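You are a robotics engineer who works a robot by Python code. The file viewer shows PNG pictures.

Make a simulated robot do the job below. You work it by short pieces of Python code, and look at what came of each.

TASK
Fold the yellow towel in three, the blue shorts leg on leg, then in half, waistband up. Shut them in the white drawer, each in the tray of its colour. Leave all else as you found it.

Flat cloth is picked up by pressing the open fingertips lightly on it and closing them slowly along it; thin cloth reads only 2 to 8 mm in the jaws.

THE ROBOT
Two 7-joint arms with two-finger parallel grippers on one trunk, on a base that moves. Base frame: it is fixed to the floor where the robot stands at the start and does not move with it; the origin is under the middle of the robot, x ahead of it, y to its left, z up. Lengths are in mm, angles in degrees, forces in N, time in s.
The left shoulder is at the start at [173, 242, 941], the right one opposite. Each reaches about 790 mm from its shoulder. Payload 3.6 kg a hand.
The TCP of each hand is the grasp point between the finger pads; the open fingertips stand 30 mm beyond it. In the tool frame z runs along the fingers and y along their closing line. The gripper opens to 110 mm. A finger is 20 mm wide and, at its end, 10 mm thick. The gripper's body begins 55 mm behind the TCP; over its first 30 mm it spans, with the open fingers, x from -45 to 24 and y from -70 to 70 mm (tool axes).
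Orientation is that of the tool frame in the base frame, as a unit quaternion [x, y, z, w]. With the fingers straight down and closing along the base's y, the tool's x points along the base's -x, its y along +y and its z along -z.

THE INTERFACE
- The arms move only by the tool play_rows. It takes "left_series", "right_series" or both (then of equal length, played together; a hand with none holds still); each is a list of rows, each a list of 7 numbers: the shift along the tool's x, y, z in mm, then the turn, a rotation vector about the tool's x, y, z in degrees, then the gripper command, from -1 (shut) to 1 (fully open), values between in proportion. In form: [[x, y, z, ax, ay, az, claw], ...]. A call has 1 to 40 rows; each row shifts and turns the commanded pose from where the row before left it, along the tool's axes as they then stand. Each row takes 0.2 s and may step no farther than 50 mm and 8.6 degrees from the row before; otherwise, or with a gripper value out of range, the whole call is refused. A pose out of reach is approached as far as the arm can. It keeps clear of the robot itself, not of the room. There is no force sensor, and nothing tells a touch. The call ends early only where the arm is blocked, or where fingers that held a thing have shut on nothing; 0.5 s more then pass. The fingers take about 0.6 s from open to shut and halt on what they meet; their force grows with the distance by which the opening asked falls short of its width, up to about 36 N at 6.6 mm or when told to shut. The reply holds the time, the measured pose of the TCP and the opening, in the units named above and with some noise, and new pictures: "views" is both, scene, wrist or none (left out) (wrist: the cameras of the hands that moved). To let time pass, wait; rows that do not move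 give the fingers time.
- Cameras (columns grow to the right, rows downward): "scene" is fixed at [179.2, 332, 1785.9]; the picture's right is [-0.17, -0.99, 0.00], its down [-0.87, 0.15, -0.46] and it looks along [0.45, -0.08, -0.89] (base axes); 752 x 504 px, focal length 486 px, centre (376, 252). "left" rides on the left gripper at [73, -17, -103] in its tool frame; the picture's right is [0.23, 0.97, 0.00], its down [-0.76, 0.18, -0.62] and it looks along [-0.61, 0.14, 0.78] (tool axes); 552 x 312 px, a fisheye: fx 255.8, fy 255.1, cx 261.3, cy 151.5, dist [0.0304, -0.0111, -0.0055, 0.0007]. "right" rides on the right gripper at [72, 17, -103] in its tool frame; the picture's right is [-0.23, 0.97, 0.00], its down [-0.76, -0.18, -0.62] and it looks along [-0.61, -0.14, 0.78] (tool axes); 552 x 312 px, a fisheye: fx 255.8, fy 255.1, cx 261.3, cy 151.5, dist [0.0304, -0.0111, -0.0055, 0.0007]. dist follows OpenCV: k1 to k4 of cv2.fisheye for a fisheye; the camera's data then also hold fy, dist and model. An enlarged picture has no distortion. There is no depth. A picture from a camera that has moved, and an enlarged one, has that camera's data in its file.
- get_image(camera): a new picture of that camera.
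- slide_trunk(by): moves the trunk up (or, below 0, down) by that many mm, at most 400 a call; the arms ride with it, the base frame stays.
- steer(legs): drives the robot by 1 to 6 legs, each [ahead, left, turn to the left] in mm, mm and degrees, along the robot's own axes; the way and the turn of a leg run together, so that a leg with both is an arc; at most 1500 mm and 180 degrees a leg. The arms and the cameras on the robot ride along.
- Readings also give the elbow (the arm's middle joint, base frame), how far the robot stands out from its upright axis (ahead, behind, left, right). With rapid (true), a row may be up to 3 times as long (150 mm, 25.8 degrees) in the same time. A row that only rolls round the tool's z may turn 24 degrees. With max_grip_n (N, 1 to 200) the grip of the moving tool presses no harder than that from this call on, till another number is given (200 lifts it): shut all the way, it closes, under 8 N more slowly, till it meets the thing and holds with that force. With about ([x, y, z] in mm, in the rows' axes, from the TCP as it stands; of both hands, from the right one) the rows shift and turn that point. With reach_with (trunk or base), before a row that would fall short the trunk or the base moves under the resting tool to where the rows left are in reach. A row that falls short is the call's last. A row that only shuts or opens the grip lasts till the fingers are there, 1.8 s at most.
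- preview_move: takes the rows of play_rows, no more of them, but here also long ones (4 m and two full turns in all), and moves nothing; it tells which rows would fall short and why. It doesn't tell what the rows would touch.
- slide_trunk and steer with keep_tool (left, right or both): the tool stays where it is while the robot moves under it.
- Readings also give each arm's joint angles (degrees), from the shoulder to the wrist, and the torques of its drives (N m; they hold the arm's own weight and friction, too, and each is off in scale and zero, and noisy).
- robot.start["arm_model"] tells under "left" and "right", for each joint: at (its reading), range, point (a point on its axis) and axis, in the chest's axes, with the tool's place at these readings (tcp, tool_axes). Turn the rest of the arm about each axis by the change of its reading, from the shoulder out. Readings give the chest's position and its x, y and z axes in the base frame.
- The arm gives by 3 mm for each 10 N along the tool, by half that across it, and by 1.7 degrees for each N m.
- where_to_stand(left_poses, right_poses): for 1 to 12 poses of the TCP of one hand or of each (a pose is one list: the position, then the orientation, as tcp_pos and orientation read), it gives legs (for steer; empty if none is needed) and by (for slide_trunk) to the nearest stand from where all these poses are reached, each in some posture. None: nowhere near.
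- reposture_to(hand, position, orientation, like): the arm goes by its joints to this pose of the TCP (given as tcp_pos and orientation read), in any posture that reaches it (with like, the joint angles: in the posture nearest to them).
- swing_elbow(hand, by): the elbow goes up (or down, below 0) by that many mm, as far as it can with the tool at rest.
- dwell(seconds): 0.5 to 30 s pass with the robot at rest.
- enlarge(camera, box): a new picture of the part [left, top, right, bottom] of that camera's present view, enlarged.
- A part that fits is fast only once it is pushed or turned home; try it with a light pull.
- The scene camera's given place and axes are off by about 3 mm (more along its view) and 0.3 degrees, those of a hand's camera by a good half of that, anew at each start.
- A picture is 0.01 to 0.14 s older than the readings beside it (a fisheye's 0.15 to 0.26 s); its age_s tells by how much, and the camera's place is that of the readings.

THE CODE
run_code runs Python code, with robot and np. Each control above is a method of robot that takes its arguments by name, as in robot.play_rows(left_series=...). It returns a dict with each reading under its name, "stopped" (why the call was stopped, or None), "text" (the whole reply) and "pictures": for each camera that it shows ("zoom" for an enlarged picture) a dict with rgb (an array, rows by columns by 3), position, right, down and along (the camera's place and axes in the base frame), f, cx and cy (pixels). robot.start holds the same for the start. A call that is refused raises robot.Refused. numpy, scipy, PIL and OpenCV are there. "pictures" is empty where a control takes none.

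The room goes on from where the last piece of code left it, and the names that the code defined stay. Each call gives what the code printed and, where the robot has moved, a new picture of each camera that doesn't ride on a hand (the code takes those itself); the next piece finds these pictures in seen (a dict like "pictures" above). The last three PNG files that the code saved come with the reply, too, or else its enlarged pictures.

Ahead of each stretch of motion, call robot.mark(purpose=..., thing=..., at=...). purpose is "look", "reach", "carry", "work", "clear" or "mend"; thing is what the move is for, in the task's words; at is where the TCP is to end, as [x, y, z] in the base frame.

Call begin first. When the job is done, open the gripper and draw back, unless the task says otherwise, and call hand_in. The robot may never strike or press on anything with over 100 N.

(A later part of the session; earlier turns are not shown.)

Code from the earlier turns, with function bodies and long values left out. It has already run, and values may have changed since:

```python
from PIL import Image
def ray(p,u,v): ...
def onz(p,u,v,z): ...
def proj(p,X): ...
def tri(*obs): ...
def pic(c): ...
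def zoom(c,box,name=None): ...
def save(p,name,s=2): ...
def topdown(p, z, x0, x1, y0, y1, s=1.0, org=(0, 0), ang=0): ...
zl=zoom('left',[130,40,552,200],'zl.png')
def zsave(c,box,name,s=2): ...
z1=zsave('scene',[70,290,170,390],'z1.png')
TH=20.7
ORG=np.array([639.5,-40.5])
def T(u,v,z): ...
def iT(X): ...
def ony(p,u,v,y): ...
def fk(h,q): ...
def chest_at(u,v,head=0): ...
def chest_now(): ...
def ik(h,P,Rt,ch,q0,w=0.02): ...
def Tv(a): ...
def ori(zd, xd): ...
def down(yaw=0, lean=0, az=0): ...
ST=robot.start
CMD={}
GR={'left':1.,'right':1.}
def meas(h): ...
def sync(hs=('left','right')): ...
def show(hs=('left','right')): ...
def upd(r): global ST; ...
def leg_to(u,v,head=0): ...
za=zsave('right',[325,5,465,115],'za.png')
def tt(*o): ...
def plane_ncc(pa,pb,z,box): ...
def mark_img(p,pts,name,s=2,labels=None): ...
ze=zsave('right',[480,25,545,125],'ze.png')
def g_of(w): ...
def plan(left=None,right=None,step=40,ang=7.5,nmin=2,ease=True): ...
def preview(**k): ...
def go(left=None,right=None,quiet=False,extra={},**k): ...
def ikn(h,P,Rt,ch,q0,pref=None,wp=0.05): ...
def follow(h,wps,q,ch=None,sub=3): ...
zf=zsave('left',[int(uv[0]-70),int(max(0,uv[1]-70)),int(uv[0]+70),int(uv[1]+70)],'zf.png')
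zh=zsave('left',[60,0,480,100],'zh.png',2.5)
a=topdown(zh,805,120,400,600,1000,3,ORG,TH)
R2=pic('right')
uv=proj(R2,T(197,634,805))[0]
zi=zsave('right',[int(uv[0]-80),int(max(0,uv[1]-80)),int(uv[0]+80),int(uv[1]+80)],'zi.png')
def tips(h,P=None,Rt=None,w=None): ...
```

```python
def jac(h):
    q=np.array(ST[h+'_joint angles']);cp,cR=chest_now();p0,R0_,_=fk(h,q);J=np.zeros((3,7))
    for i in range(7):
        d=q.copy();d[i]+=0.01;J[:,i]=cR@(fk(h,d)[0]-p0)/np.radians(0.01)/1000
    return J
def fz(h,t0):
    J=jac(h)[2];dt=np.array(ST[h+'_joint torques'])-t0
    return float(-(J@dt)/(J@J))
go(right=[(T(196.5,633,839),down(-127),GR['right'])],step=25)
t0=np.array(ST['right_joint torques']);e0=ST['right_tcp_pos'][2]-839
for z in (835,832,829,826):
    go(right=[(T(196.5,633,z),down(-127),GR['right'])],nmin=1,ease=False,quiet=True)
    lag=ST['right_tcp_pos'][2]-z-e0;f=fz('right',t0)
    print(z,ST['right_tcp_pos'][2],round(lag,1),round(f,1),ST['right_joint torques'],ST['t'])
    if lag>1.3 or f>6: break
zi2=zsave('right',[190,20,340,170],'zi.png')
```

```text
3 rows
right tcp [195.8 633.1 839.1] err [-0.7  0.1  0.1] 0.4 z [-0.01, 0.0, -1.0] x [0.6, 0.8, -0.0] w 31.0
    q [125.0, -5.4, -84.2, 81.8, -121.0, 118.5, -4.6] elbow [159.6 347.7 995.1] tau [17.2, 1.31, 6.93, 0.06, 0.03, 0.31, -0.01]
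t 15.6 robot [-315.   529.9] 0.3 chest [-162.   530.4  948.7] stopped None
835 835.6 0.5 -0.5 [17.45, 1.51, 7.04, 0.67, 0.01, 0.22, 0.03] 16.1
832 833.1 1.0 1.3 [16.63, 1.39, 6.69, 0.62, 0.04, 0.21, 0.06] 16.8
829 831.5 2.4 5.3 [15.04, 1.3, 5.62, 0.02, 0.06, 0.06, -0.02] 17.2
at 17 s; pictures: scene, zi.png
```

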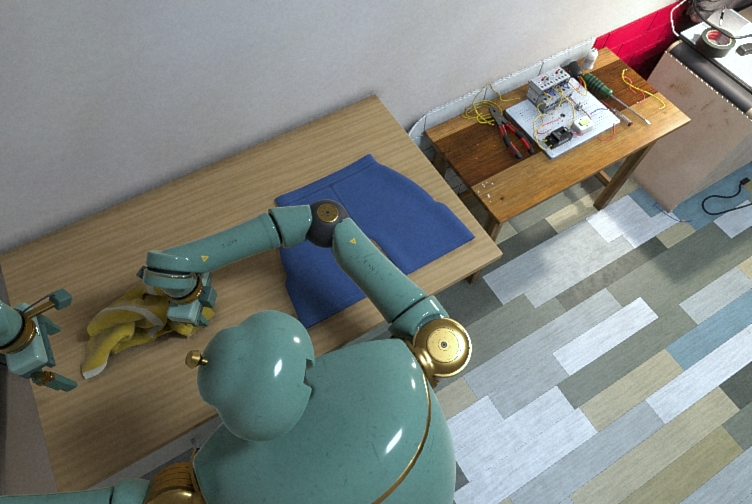

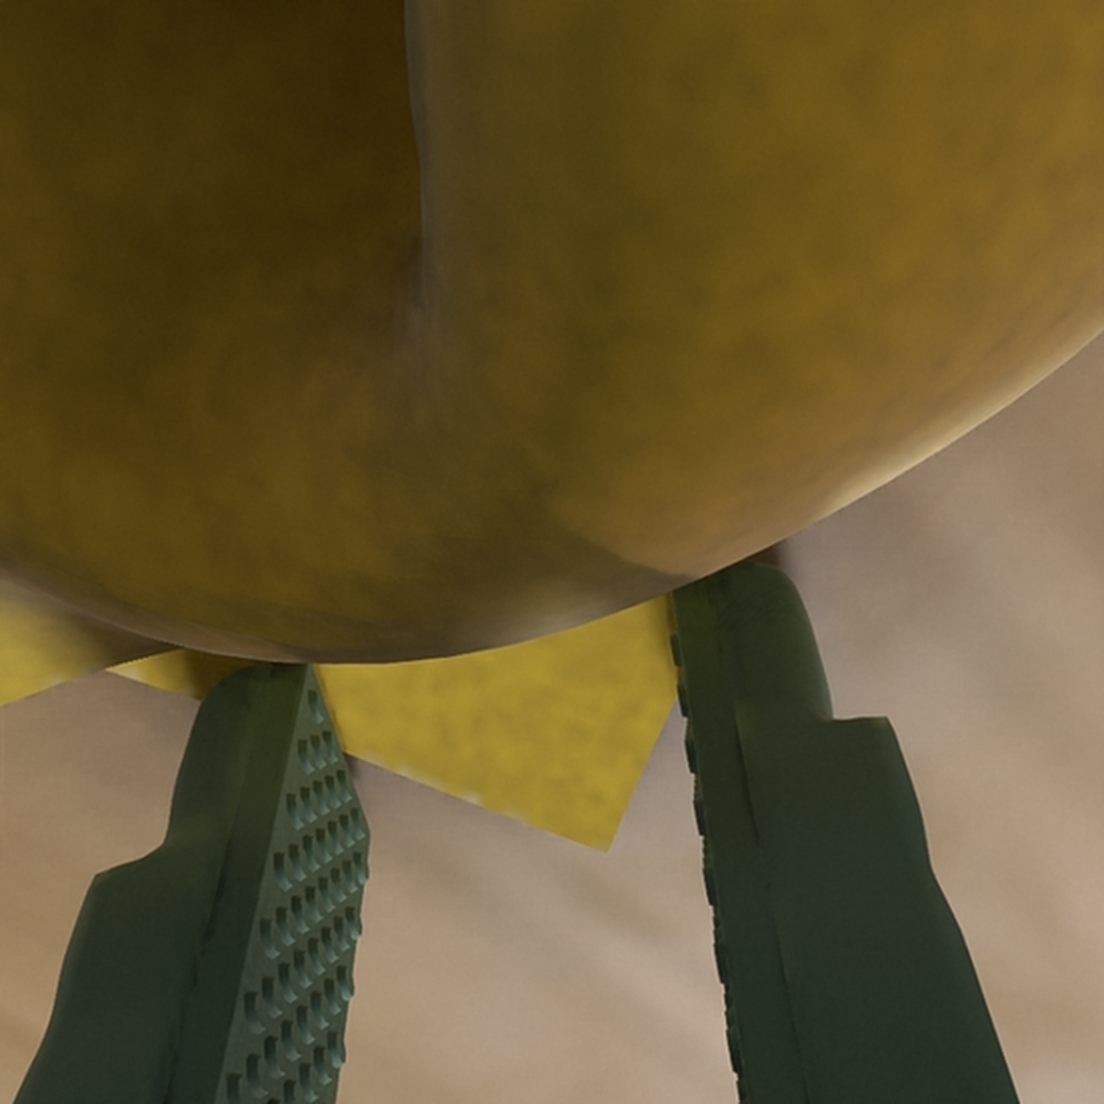

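```python
def grip(n=8,**k):
    o={}
    for h,g in k.items():
        o[h+'_series']=[[0,0,0,0,0,0,float(x)] for x in np.linspace(GR[h],g,n+1)[1:]];GR[h]=g
    r=upd(robot.play_rows(**o))
    print({h:ST[h+'_gripper_width'] for h in k},r['stopped'],ST['t']);return r
grip(7,right=-1);show(['right'])
zi2=zsave('right',[190,20,340,170],'zi.png')
```

```text
{'right': 0.0} None 20.2
right tcp [195.2 632.6 831.8] err [-1.3 -0.4  2.8] 0.4 z [0.0, 0.01, -1.0] x [0.6, 0.8, 0.01] w 0.0
    q [124.1, -4.9, -84.4, 82.9, -121.5, 117.4, -3.6] elbow [161.3 345.8 989.2] tau [15.62, 1.14, 5.61, 0.9, 0.16, 0.33, 0.0]
t 20.2 robot [-315.   529.9] 0.3 chest [-162.3  530.4  948.8] stopped None
at 20 s; pictures: scene, zi.png
```

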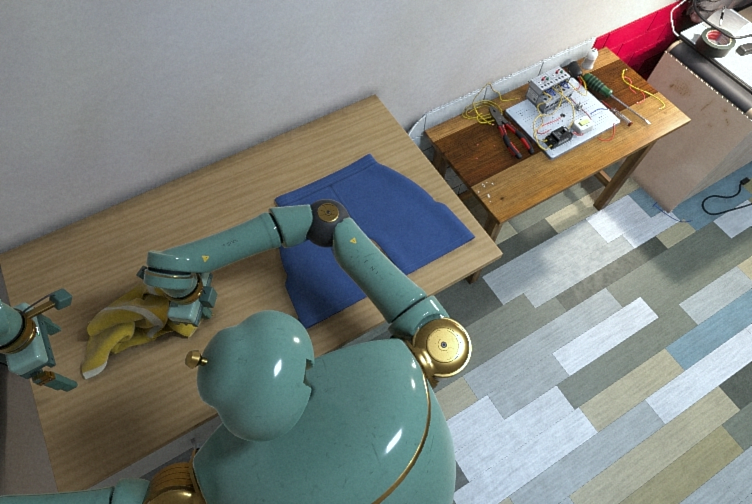

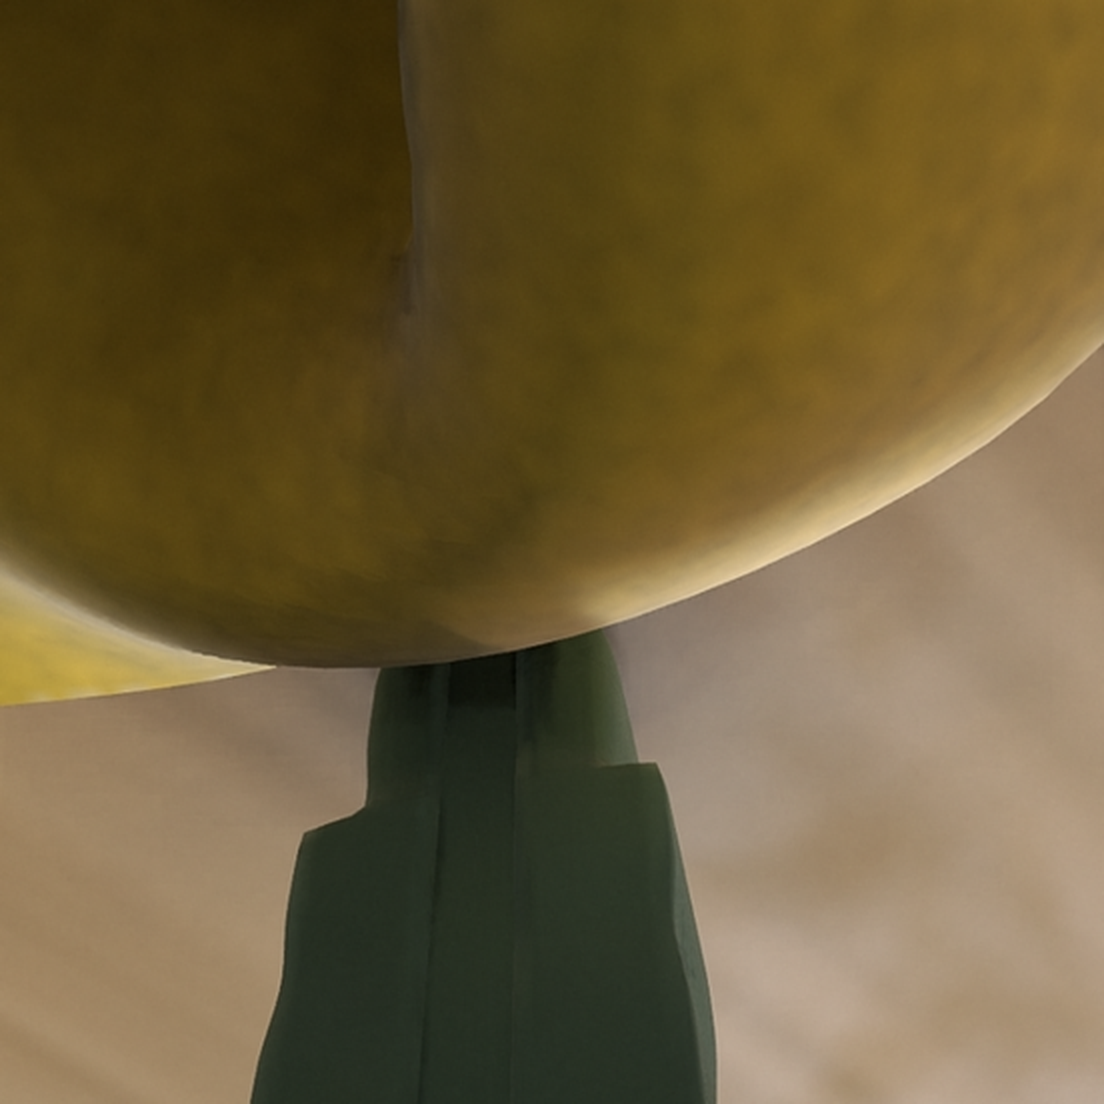

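```python
zj=zsave('scene',[160,280,250,350],'zj.png')
zk=zsave('right',[140,0,400,200],'zk.png')
print(robot.get_image(camera='right')['text'])
```

```text
taken
at 20 s; pictures: zj.png, zk.png
```

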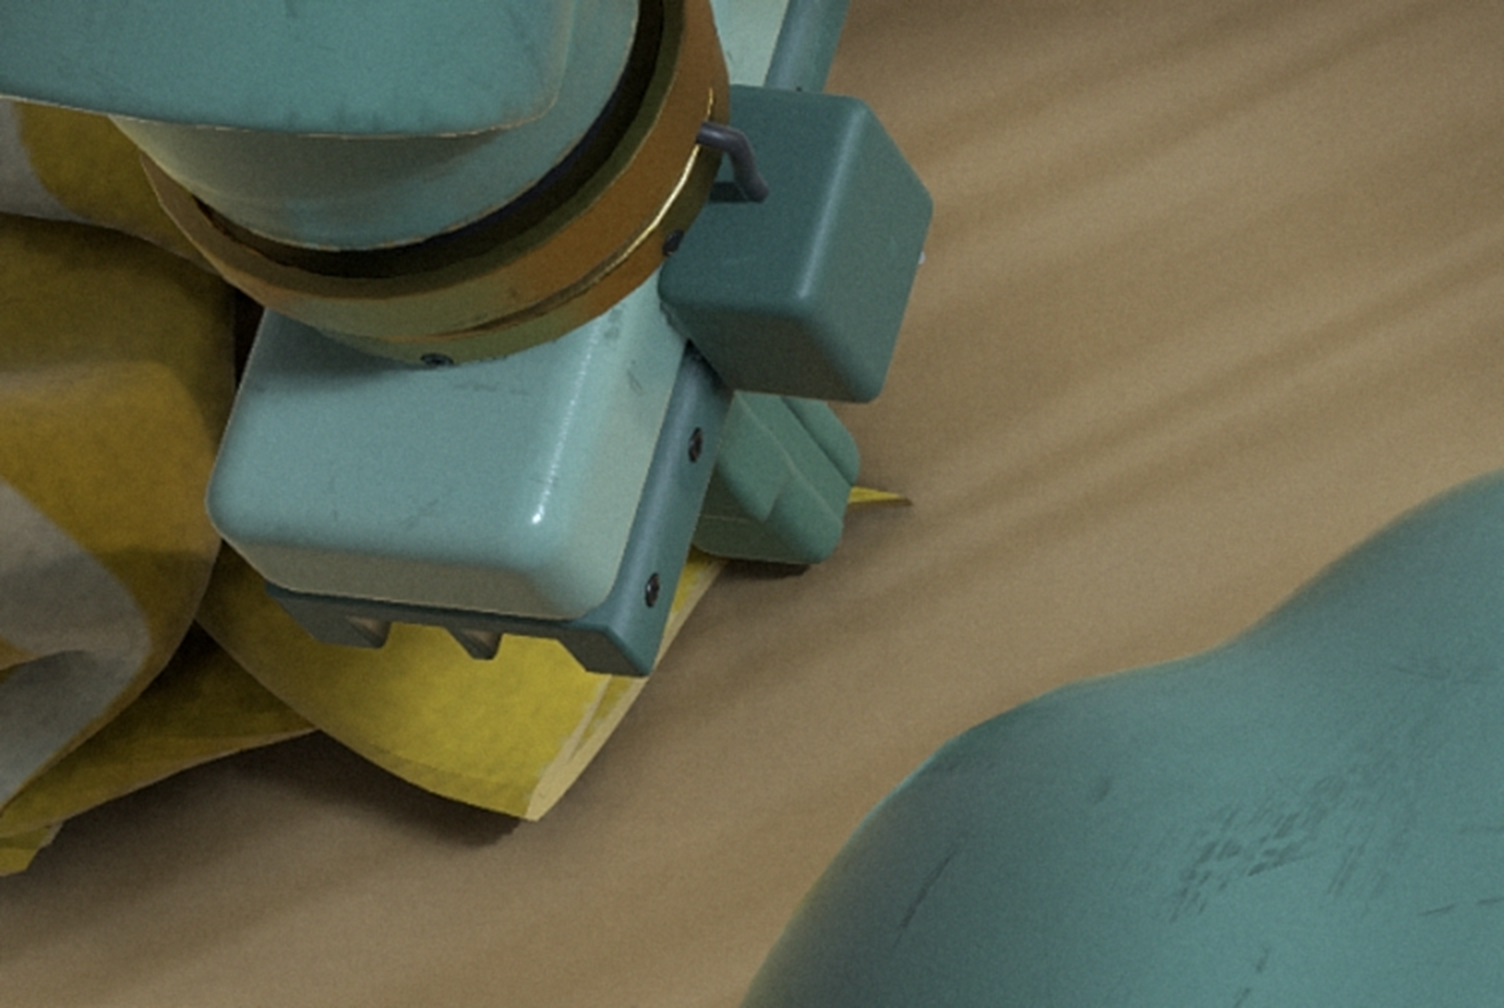

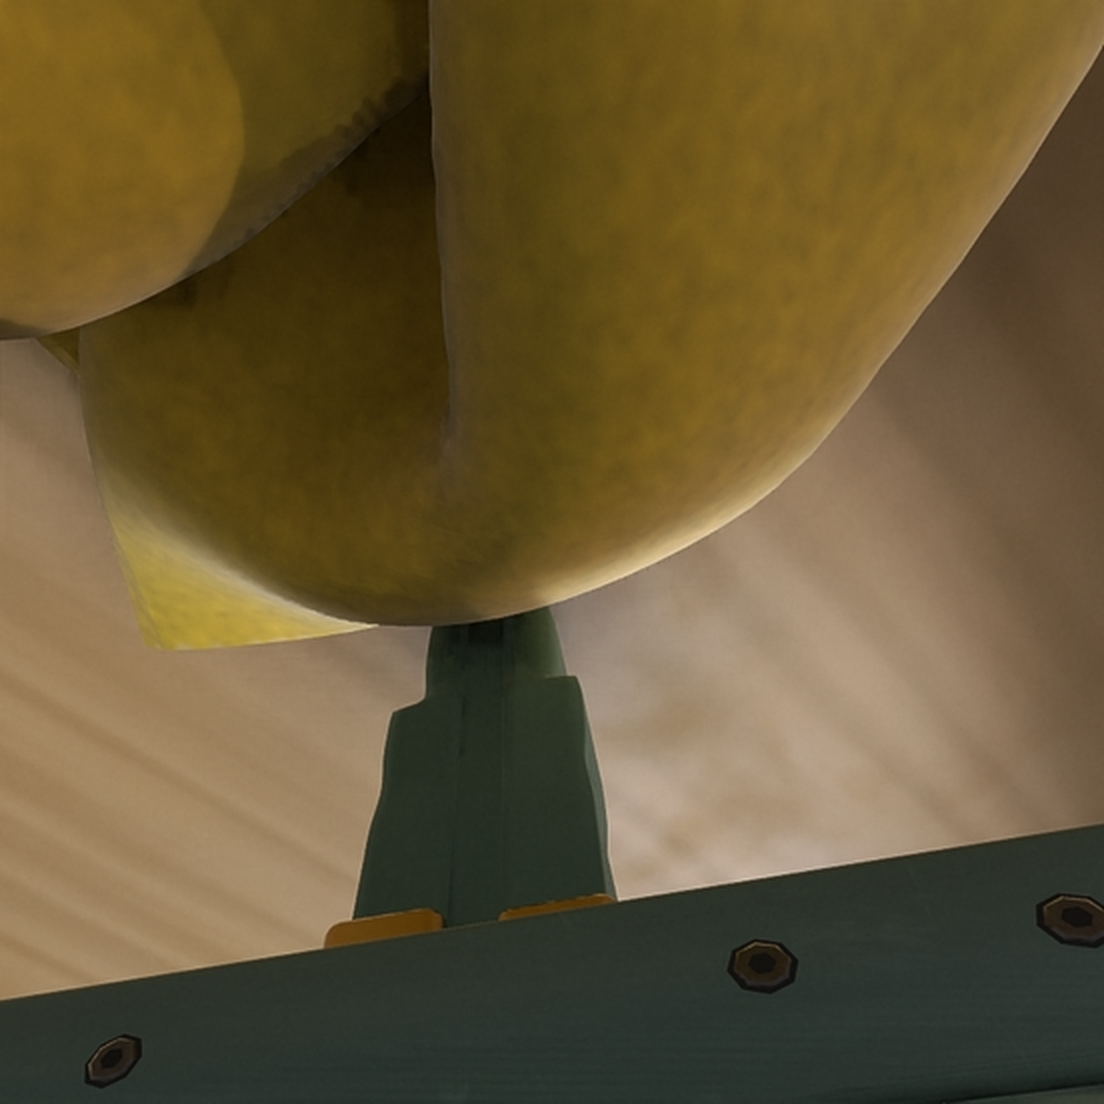

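```python
robot.mark(purpose='work',thing='yellow towel',at=T(190,610,900).tolist())
go(right=[(T(190,610,900),down(-122),-1)],step=22)
zj=zsave('scene',[130,250,280,360],'zj.png')
zk=zsave('right',[140,0,400,200],'zk.png')
```

```text
5 rows
right tcp [189.3 609.9 900.7] err [-0.7 -0.1  0.7] 0.3 z [-0.0, 0.0, -1.0] x [0.53, 0.85, 0.0] w 0.0
    q [131.6, -1.6, -80.8, 83.8, -117.7, 124.2, -13.0] elbow [ 153.1  327.6 1033. ] tau [17.58, 1.4, 6.52, -0.99, 0.11, 0.33, 0.02]
t 21.7 robot [-315.1  529.9] 0.3 chest [-162.6  530.5  950. ] stopped None
at 22 s; pictures: scene, zj.png, zk.png
```

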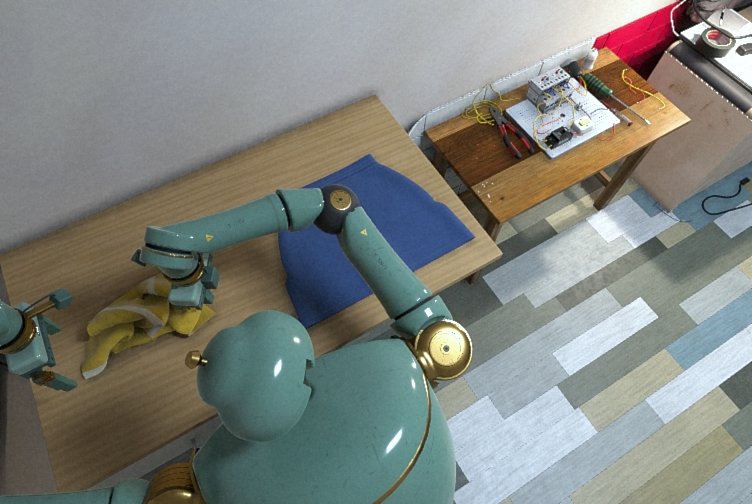

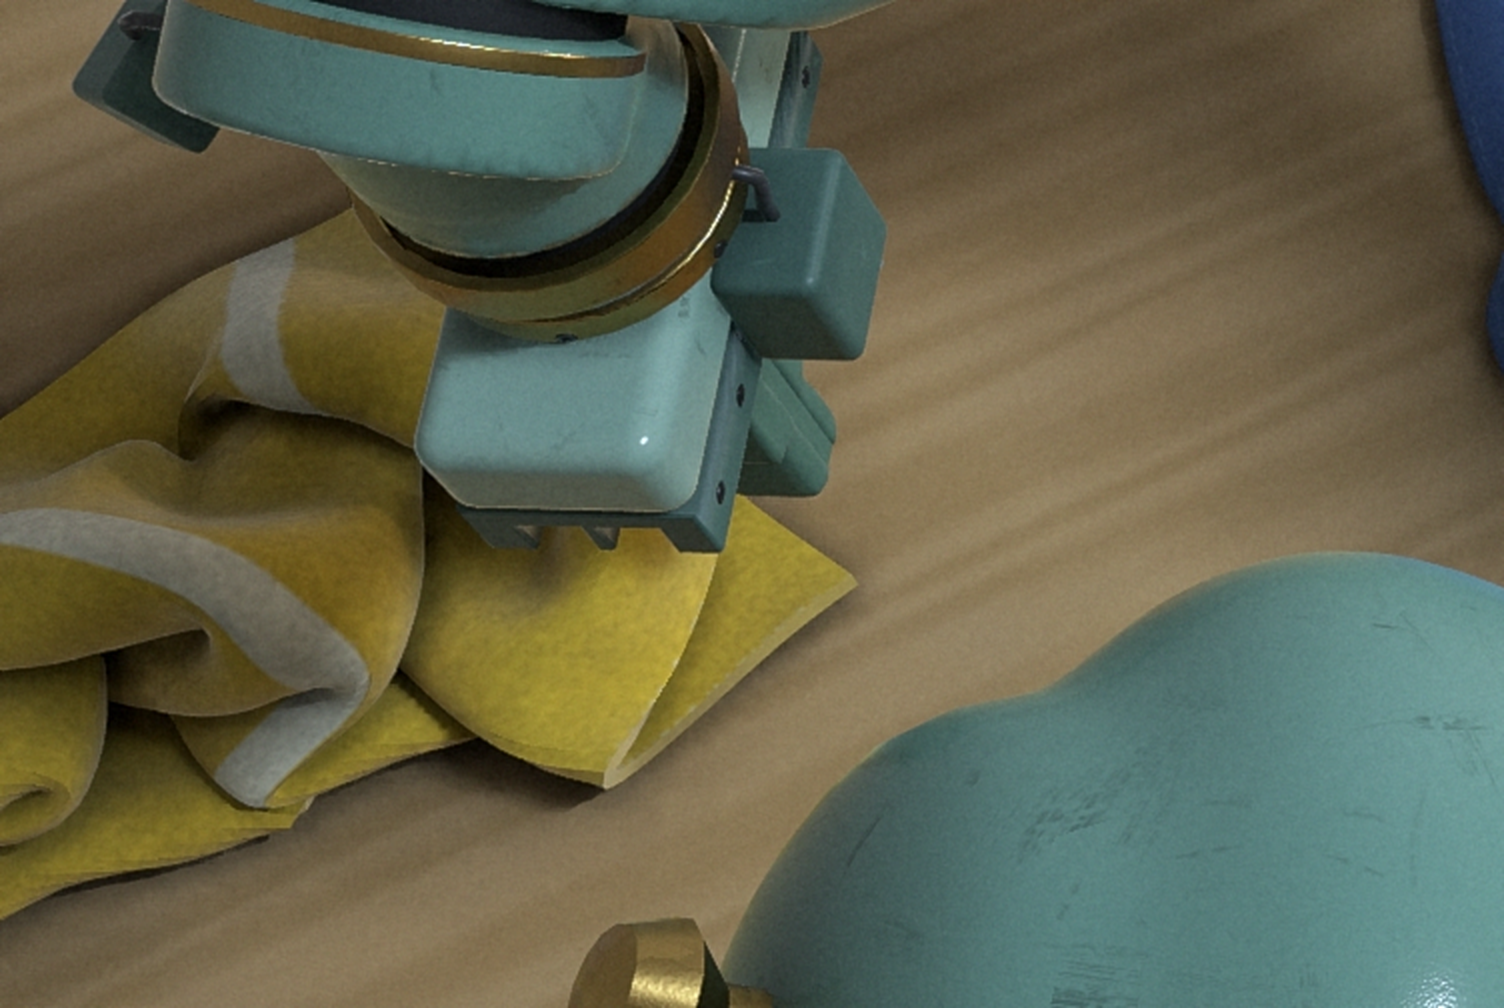

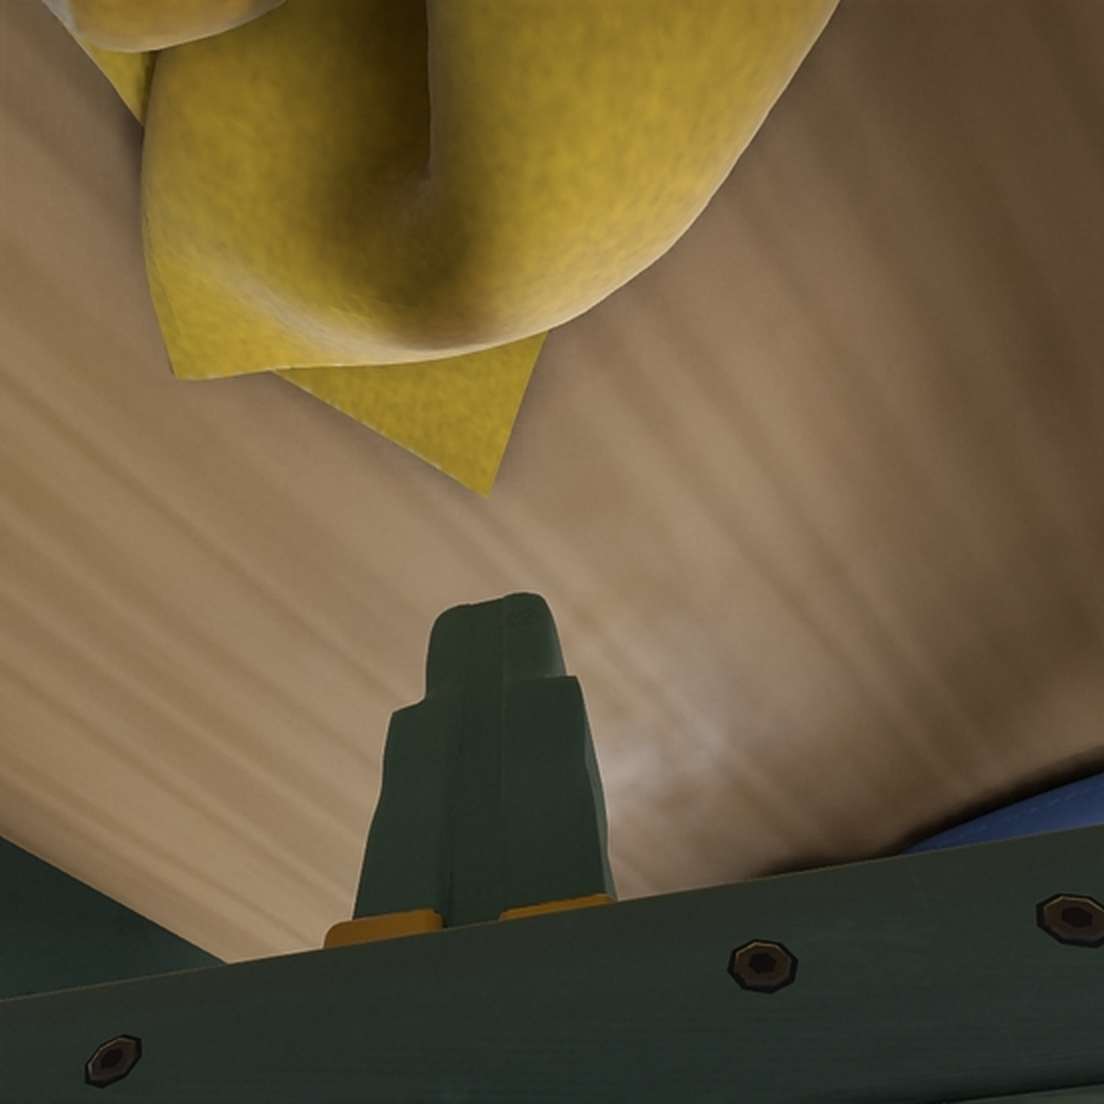

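```python
c1=iT(onz(zk,488/2,496/2,805));gl=iT(onz(zk,547/2,332/2,805));hm=iT(onz(zk,275/2,372/2,805))
e1=(gl-c1)/np.linalg.norm(gl-c1);e2=np.array([-e1[1],e1[0],0]);print(c1,gl,hm,e1)
yaw=np.degrees(np.arctan2(e1[1],e1[0]))-90
cen=c1+34*e1+12*e2;pre=cen-33*e2;print(cen,pre,yaw)
robot.mark(purpose='mend',thing='yellow towel',at=T(cen[0],cen[1],830).tolist())
go(right=[(T(pre[0],pre[1],862),down(yaw),g_of(57)),(T(pre[0],pre[1],838),down(yaw),g_of(57))],step=20)
zk=zsave('right',[140,0,400,200],'zk.png')
go(right=[(T(cen[0],cen[1],837),down(yaw),g_of(57))],step=10)
zk2=zsave('right',[140,0,400,200],'zk2.png')
```

```text
[186.4 614.4 805. ] [219.6 629.7 805. ] [173.5 665.  805. ] [0.9 0.4 0. ]
[212.3 639.5 805. ] [226.1 609.5 805. ] -65.32060146944463
10 rows
right tcp [224.8 609.3 838.7] err [-1.3 -0.3  0.7] 0.2 z [0.0, 0.0, -1.0] x [-0.42, 0.91, 0.0] w 58.0
    q [129.1, -1.4, -90.6, 80.6, -112.4, 111.1, -68.5] elbow [ 158.2  326.5 1016.1] tau [17.7, 1.66, 6.73, -0.19, 0.09, 0.25, 0.03]
t 24.2 robot [-315.1  529.9] 0.3 chest [-162.6  530.5  950. ] stopped None
5 rows
right tcp [210.9 638.8 838.1] err [-1.4 -0.7  1.1] 0.1 z [0.0, 0.0, -1.0] x [-0.42, 0.91, 0.0] w 58.0
    q [128.8, -6.6, -89.2, 77.4, -113.8, 112.4, -66.9] elbow [ 154.9  354.5 1010.9] tau [17.17, 1.82, 6.94, -0.17, 0.14, 0.18, -0.02]
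t 25.5 robot [-315.   529.9] 0.3 chest [-162.1  530.3  948.7] stopped None
at 26 s; pictures: scene, zk.png, zk2.png
```

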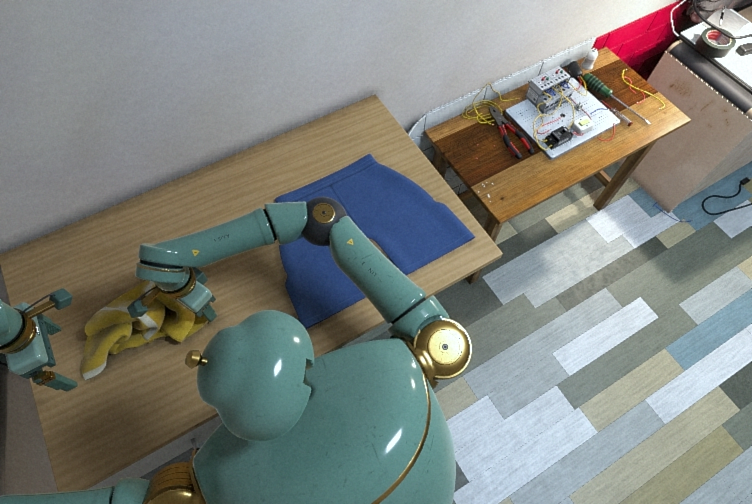

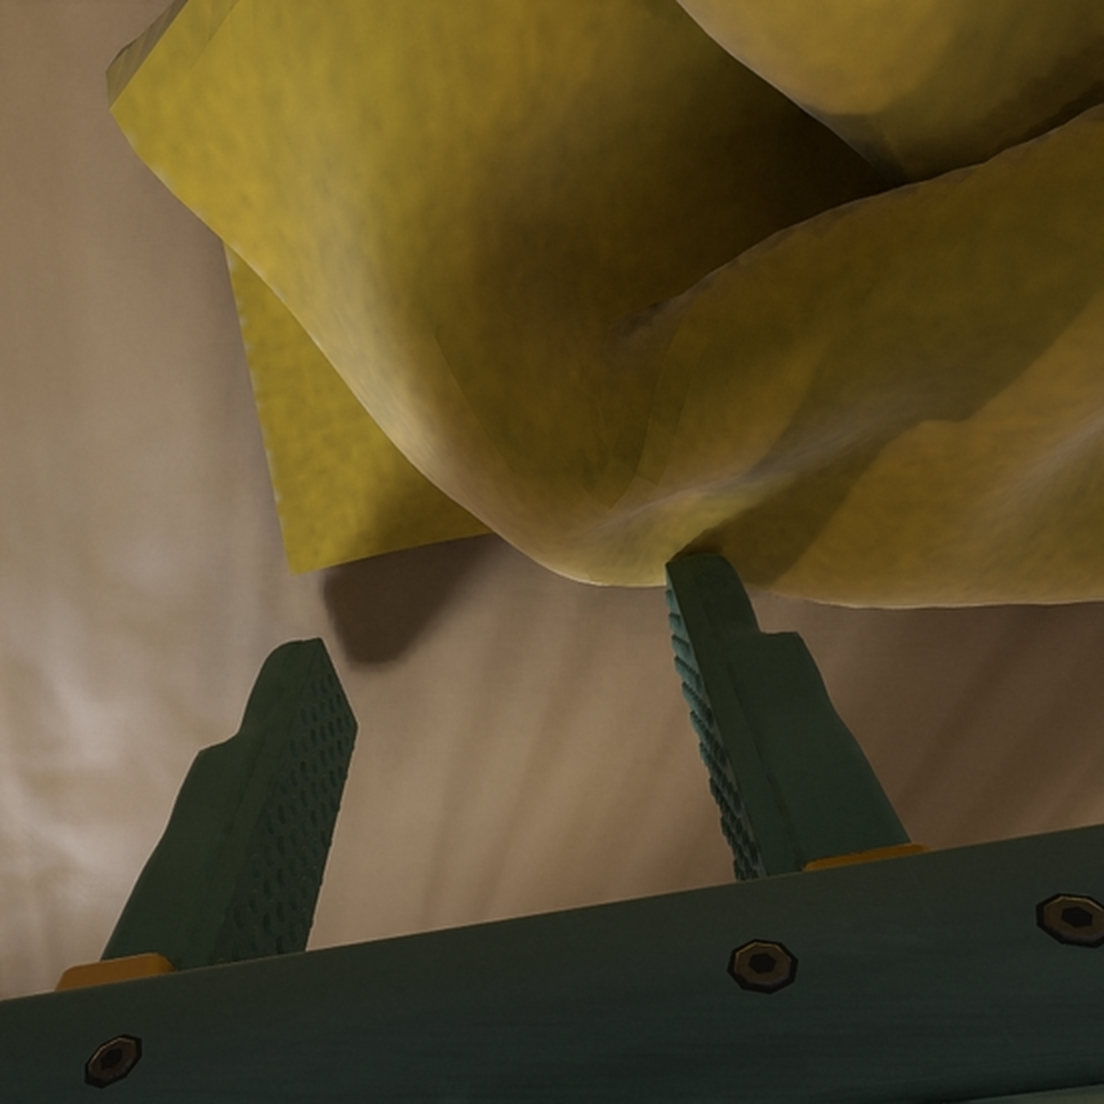

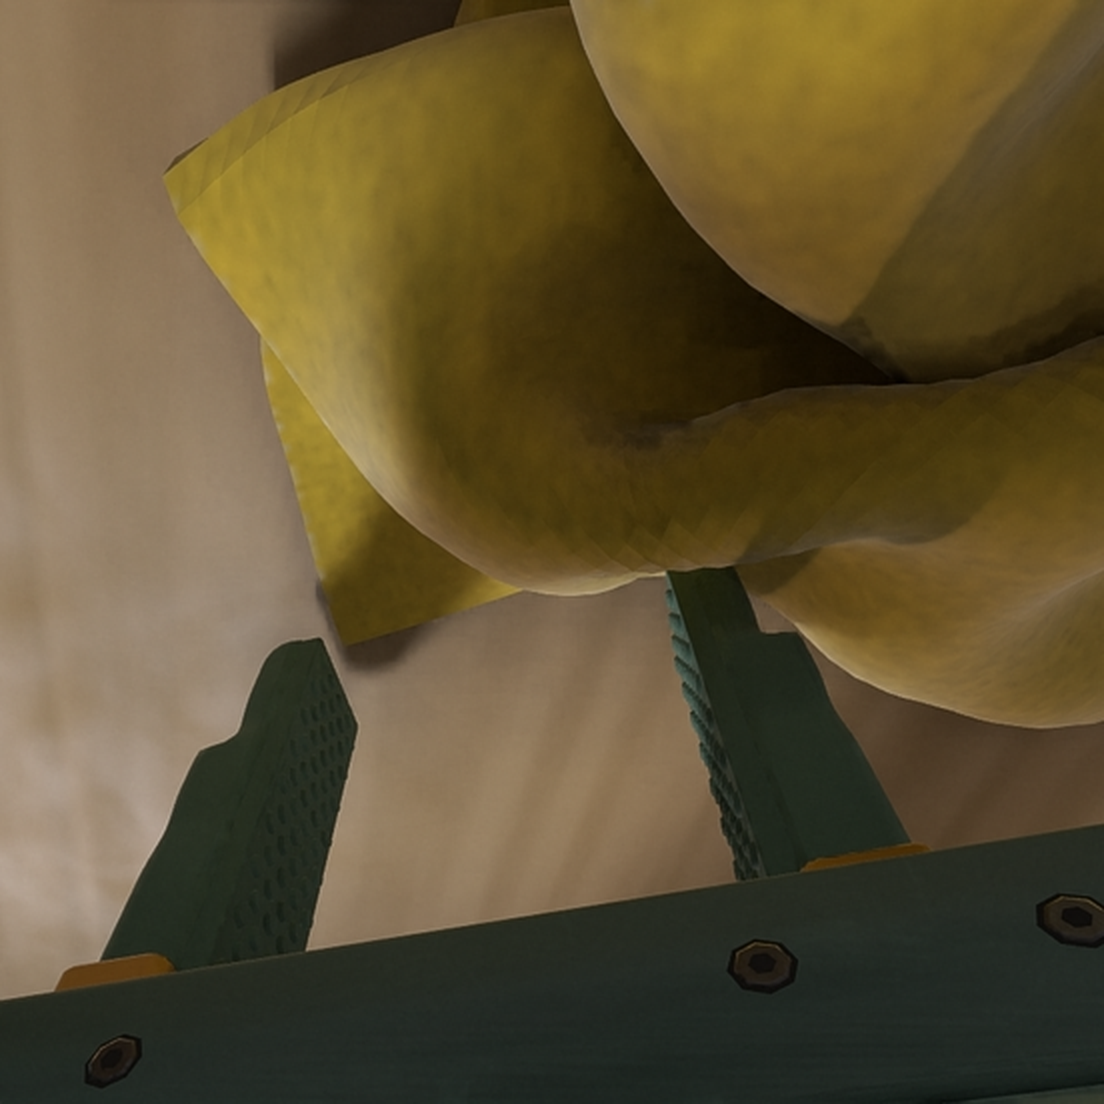

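```python
c1=iT(onz(zk2,344/2,646/2,805));gl=iT(onz(zk2,522/2,591/2,805))
e1=(gl-c1)/np.linalg.norm(gl-c1);e2=np.array([-e1[1],e1[0],0]);print(c1,e1)
cen=c1+28*e1+18*e2;cur=iT(CMD['right'][0]);print(cen,cur)
go(right=[(T(cur[0]+1,cur[1]-2,868),down(yaw),g_of(66)),(T(cen[0],cen[1],872),down(yaw),g_of(70)),(T(cen[0],cen[1],845),down(yaw),g_of(70))],step=18)
def press(h,u,v,Rt,zs,lagmax=2.0,fmax=7):
    t0=np.array(ST[h+'_joint torques']);e0=ST[h+'_tcp_pos'][2]-CMD[h][0][2]
    for z in zs:
        go(**{h:[(T(u,v,z),Rt,GR[h])]},nmin=1,ease=False,quiet=True)
        lag=ST[h+'_tcp_pos'][2]-z-e0;f=fz(h,t0);print(z,ST[h+'_tcp_pos'][2],round(lag,1),round(f,1))
        if lag>lagmax or f>fmax: break
press('right',cen[0],cen[1],down(yaw),(838,834,831,828))
zk=zsave('right',[140,0,400,200],'zk.png')
grip(9,right=-1)
zk2=zsave('right',[140,0,400,200],'zk2.png')
```

```text
[183.  630.5 805. ] [0.9 0.5 0. ]
[198.2 660.1 805. ] [212.3 639.5 837. ]
6 rows
right tcp [196.8 659.8 846.3] err [-1.4 -0.3  1.3] 0.1 z [0.0, 0.0, -1.0] x [-0.42, 0.91, 0.0] w 71.0
    q [130.2, -10.3, -88.8, 75.1, -112.6, 112.6, -65.5] elbow [ 147.3  374.6 1018.1] tau [16.3, 2.31, 6.51, -0.23, 0.15, 0.32, 0.0]
t 27.4 robot [-315.1  529.9] 0.3 chest [-162.1  530.3  948.7] stopped None
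838 841.3 2.0 3.4
834 838.6 3.3 7.8
{'right': 7.4} None 36.8
at 37 s; pictures: scene, zk.png, zk2.png
```

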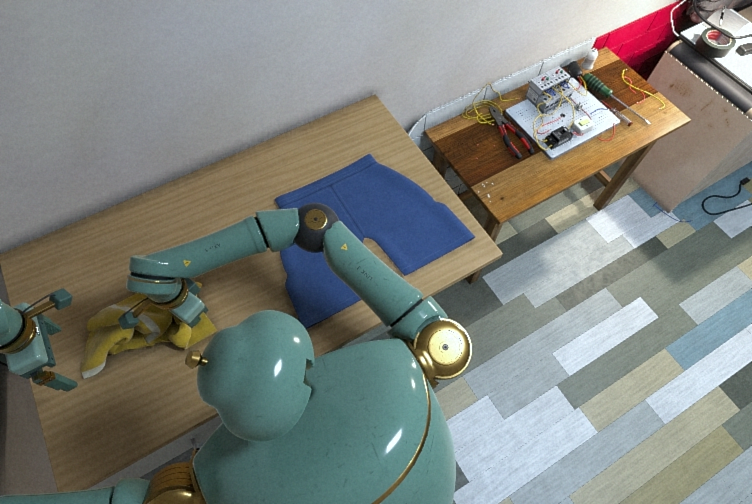

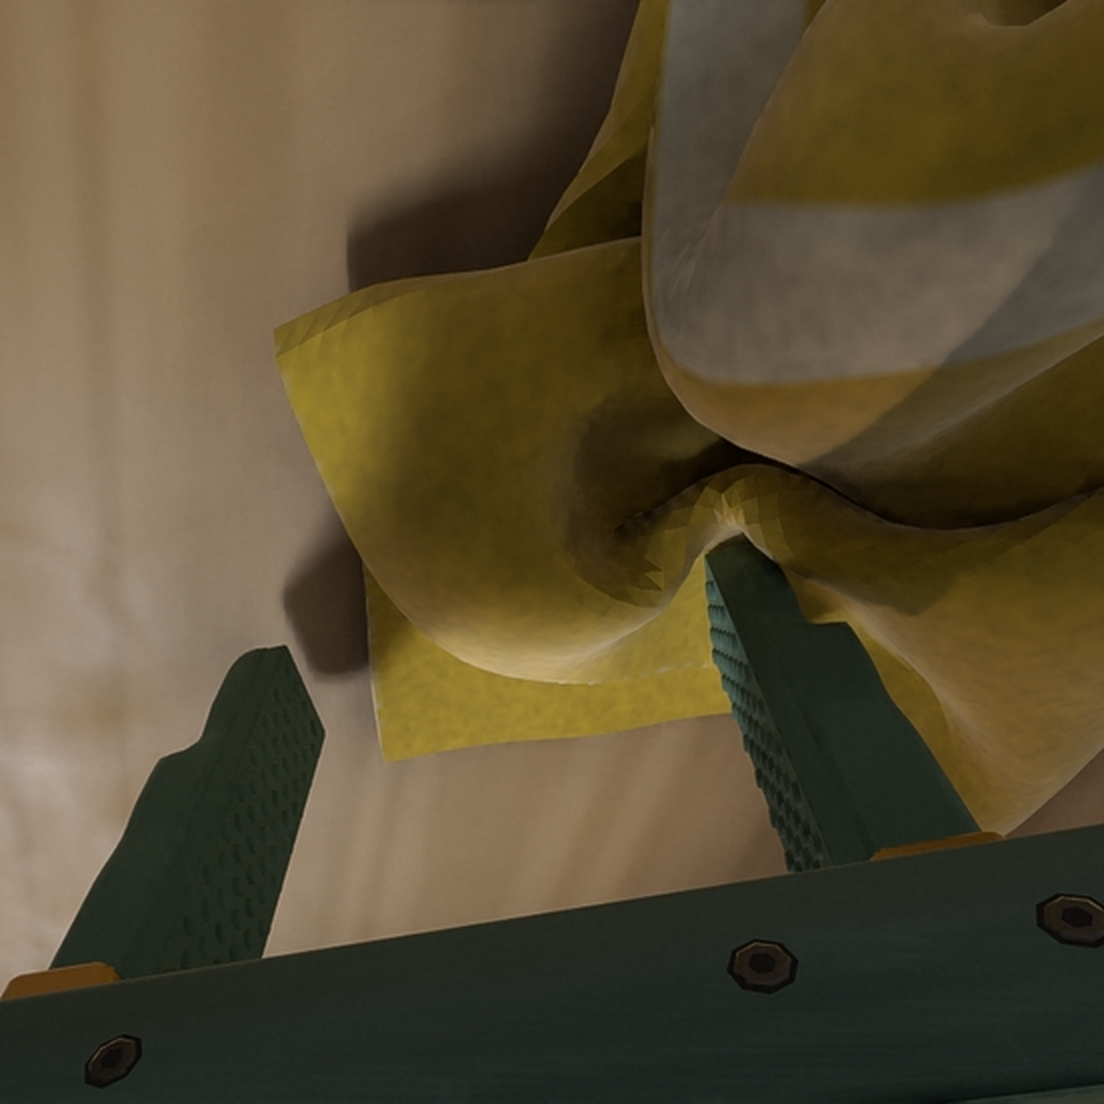

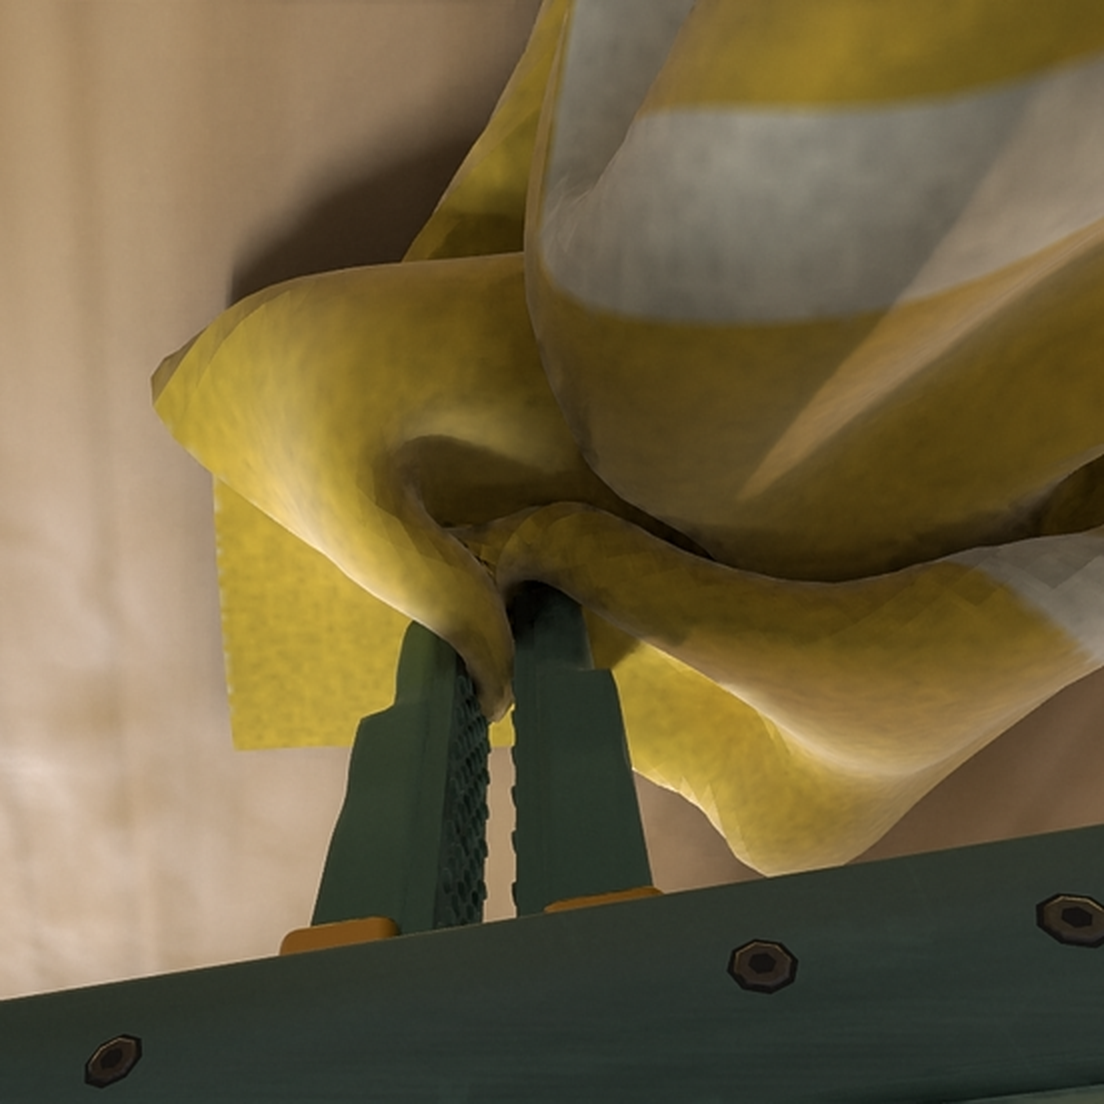

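```python
Rw=[(T(205,665,950),down(-75,8,60),-1),(T(225,660,1170),down(-105,40,55),-1),(T(235,625,1385),down(-135,78,45),-1)]
Lw=[(T(195,880,975),down(92,10,-80),g_of(95)),(T(175,865,1100),down(100,45,-75),g_of(80)),(T(165,815,1225),down(110,80,-70),g_of(70))]
follow('right',[w[:2] for w in Rw],np.array(ST['right_joint angles']));follow('left',[w[:2] for w in Lw],np.array(ST['left_joint angles']))
preview(left=Lw,right=Rw,step=36)
```

```text
right [205. 665. 950.] [ 141.   -9.  -84.   70. -107.  114.  -60.] 0.0 elbow [ 128.  367. 1075.]
right [ 225.  660. 1170.] [ 153.   -4.  -65.   59. -113.  106.  -33.] 0.0 elbow [  93.  338. 1140.]
right [ 235.  625. 1385.] [ 164.   -5.  -50.   42. -126.   85.   -5.] 0.0 elbow [  44.  341. 1186.]
left [195. 880. 975.] [ 148.   67.  -89.  101. -118.  141. -101.] 0.0 elbow [ -24. 1049. 1021.]
left [ 175.  865. 1100.] [138.  69. -60.  90. -93. 131. -81.] 0.0 elbow [ -28. 1055. 1007.]
left [ 165.  815. 1225.] [126.  63. -32.  92. -74.  94. -40.] 0.0 elbow [   0. 1044.  992.]
17 rows
every row is in reach
at 37 s; pictures: scene
```

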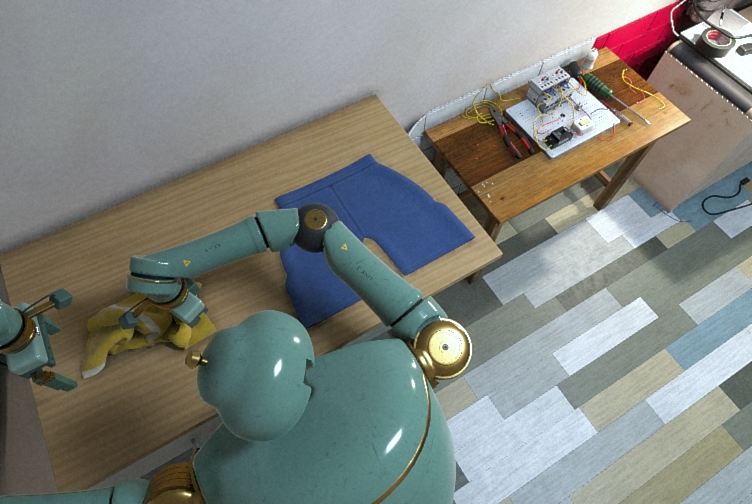

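```python
robot.mark(purpose='work',thing='yellow towel',at=T(235,625,1385).tolist())
go(left=Lw,right=Rw,step=30)
La=pic('left');save(La,'l.png')
zw=zsave('left',[60,0,480,100],'zw.png',2)
zs1=zsave('scene',[0,0,330,330],'zs1.png')
```

```text
20 rows
left tcp [ 165.4  814.5 1224.7] err [ 0.4 -0.5 -0.3] 0.2 z [0.33, -0.93, -0.17] x [0.06, -0.16, 0.98] w 70.1
    q [141.5, 69.7, -56.2, 92.4, -59.8, 85.8, -43.9] elbow [ -36.3 1056.7 1011.8] tau [8.11, -5.11, 4.03, -0.76, 0.4, -0.73, -0.02]
right tcp [ 234.7  623.6 1385.9] err [-0.3 -1.4  0.9] 0.1 z [0.69, 0.69, -0.21] x [0.15, 0.15, 0.98] w 4.0
    q [164.7, -5.3, -49.6, 42.1, -125.9, 85.0, -4.8] elbow [  43.6  340.  1186.9] tau [12.83, 3.38, 3.36, 0.02, -0.33, -0.53, 0.07]
t 41.5 robot [-315.   529.9] 0.3 chest [-162.   530.2  948.7] stopped None
at 44 s; pictures: scene, l.png, zw.png, zs1.png
```

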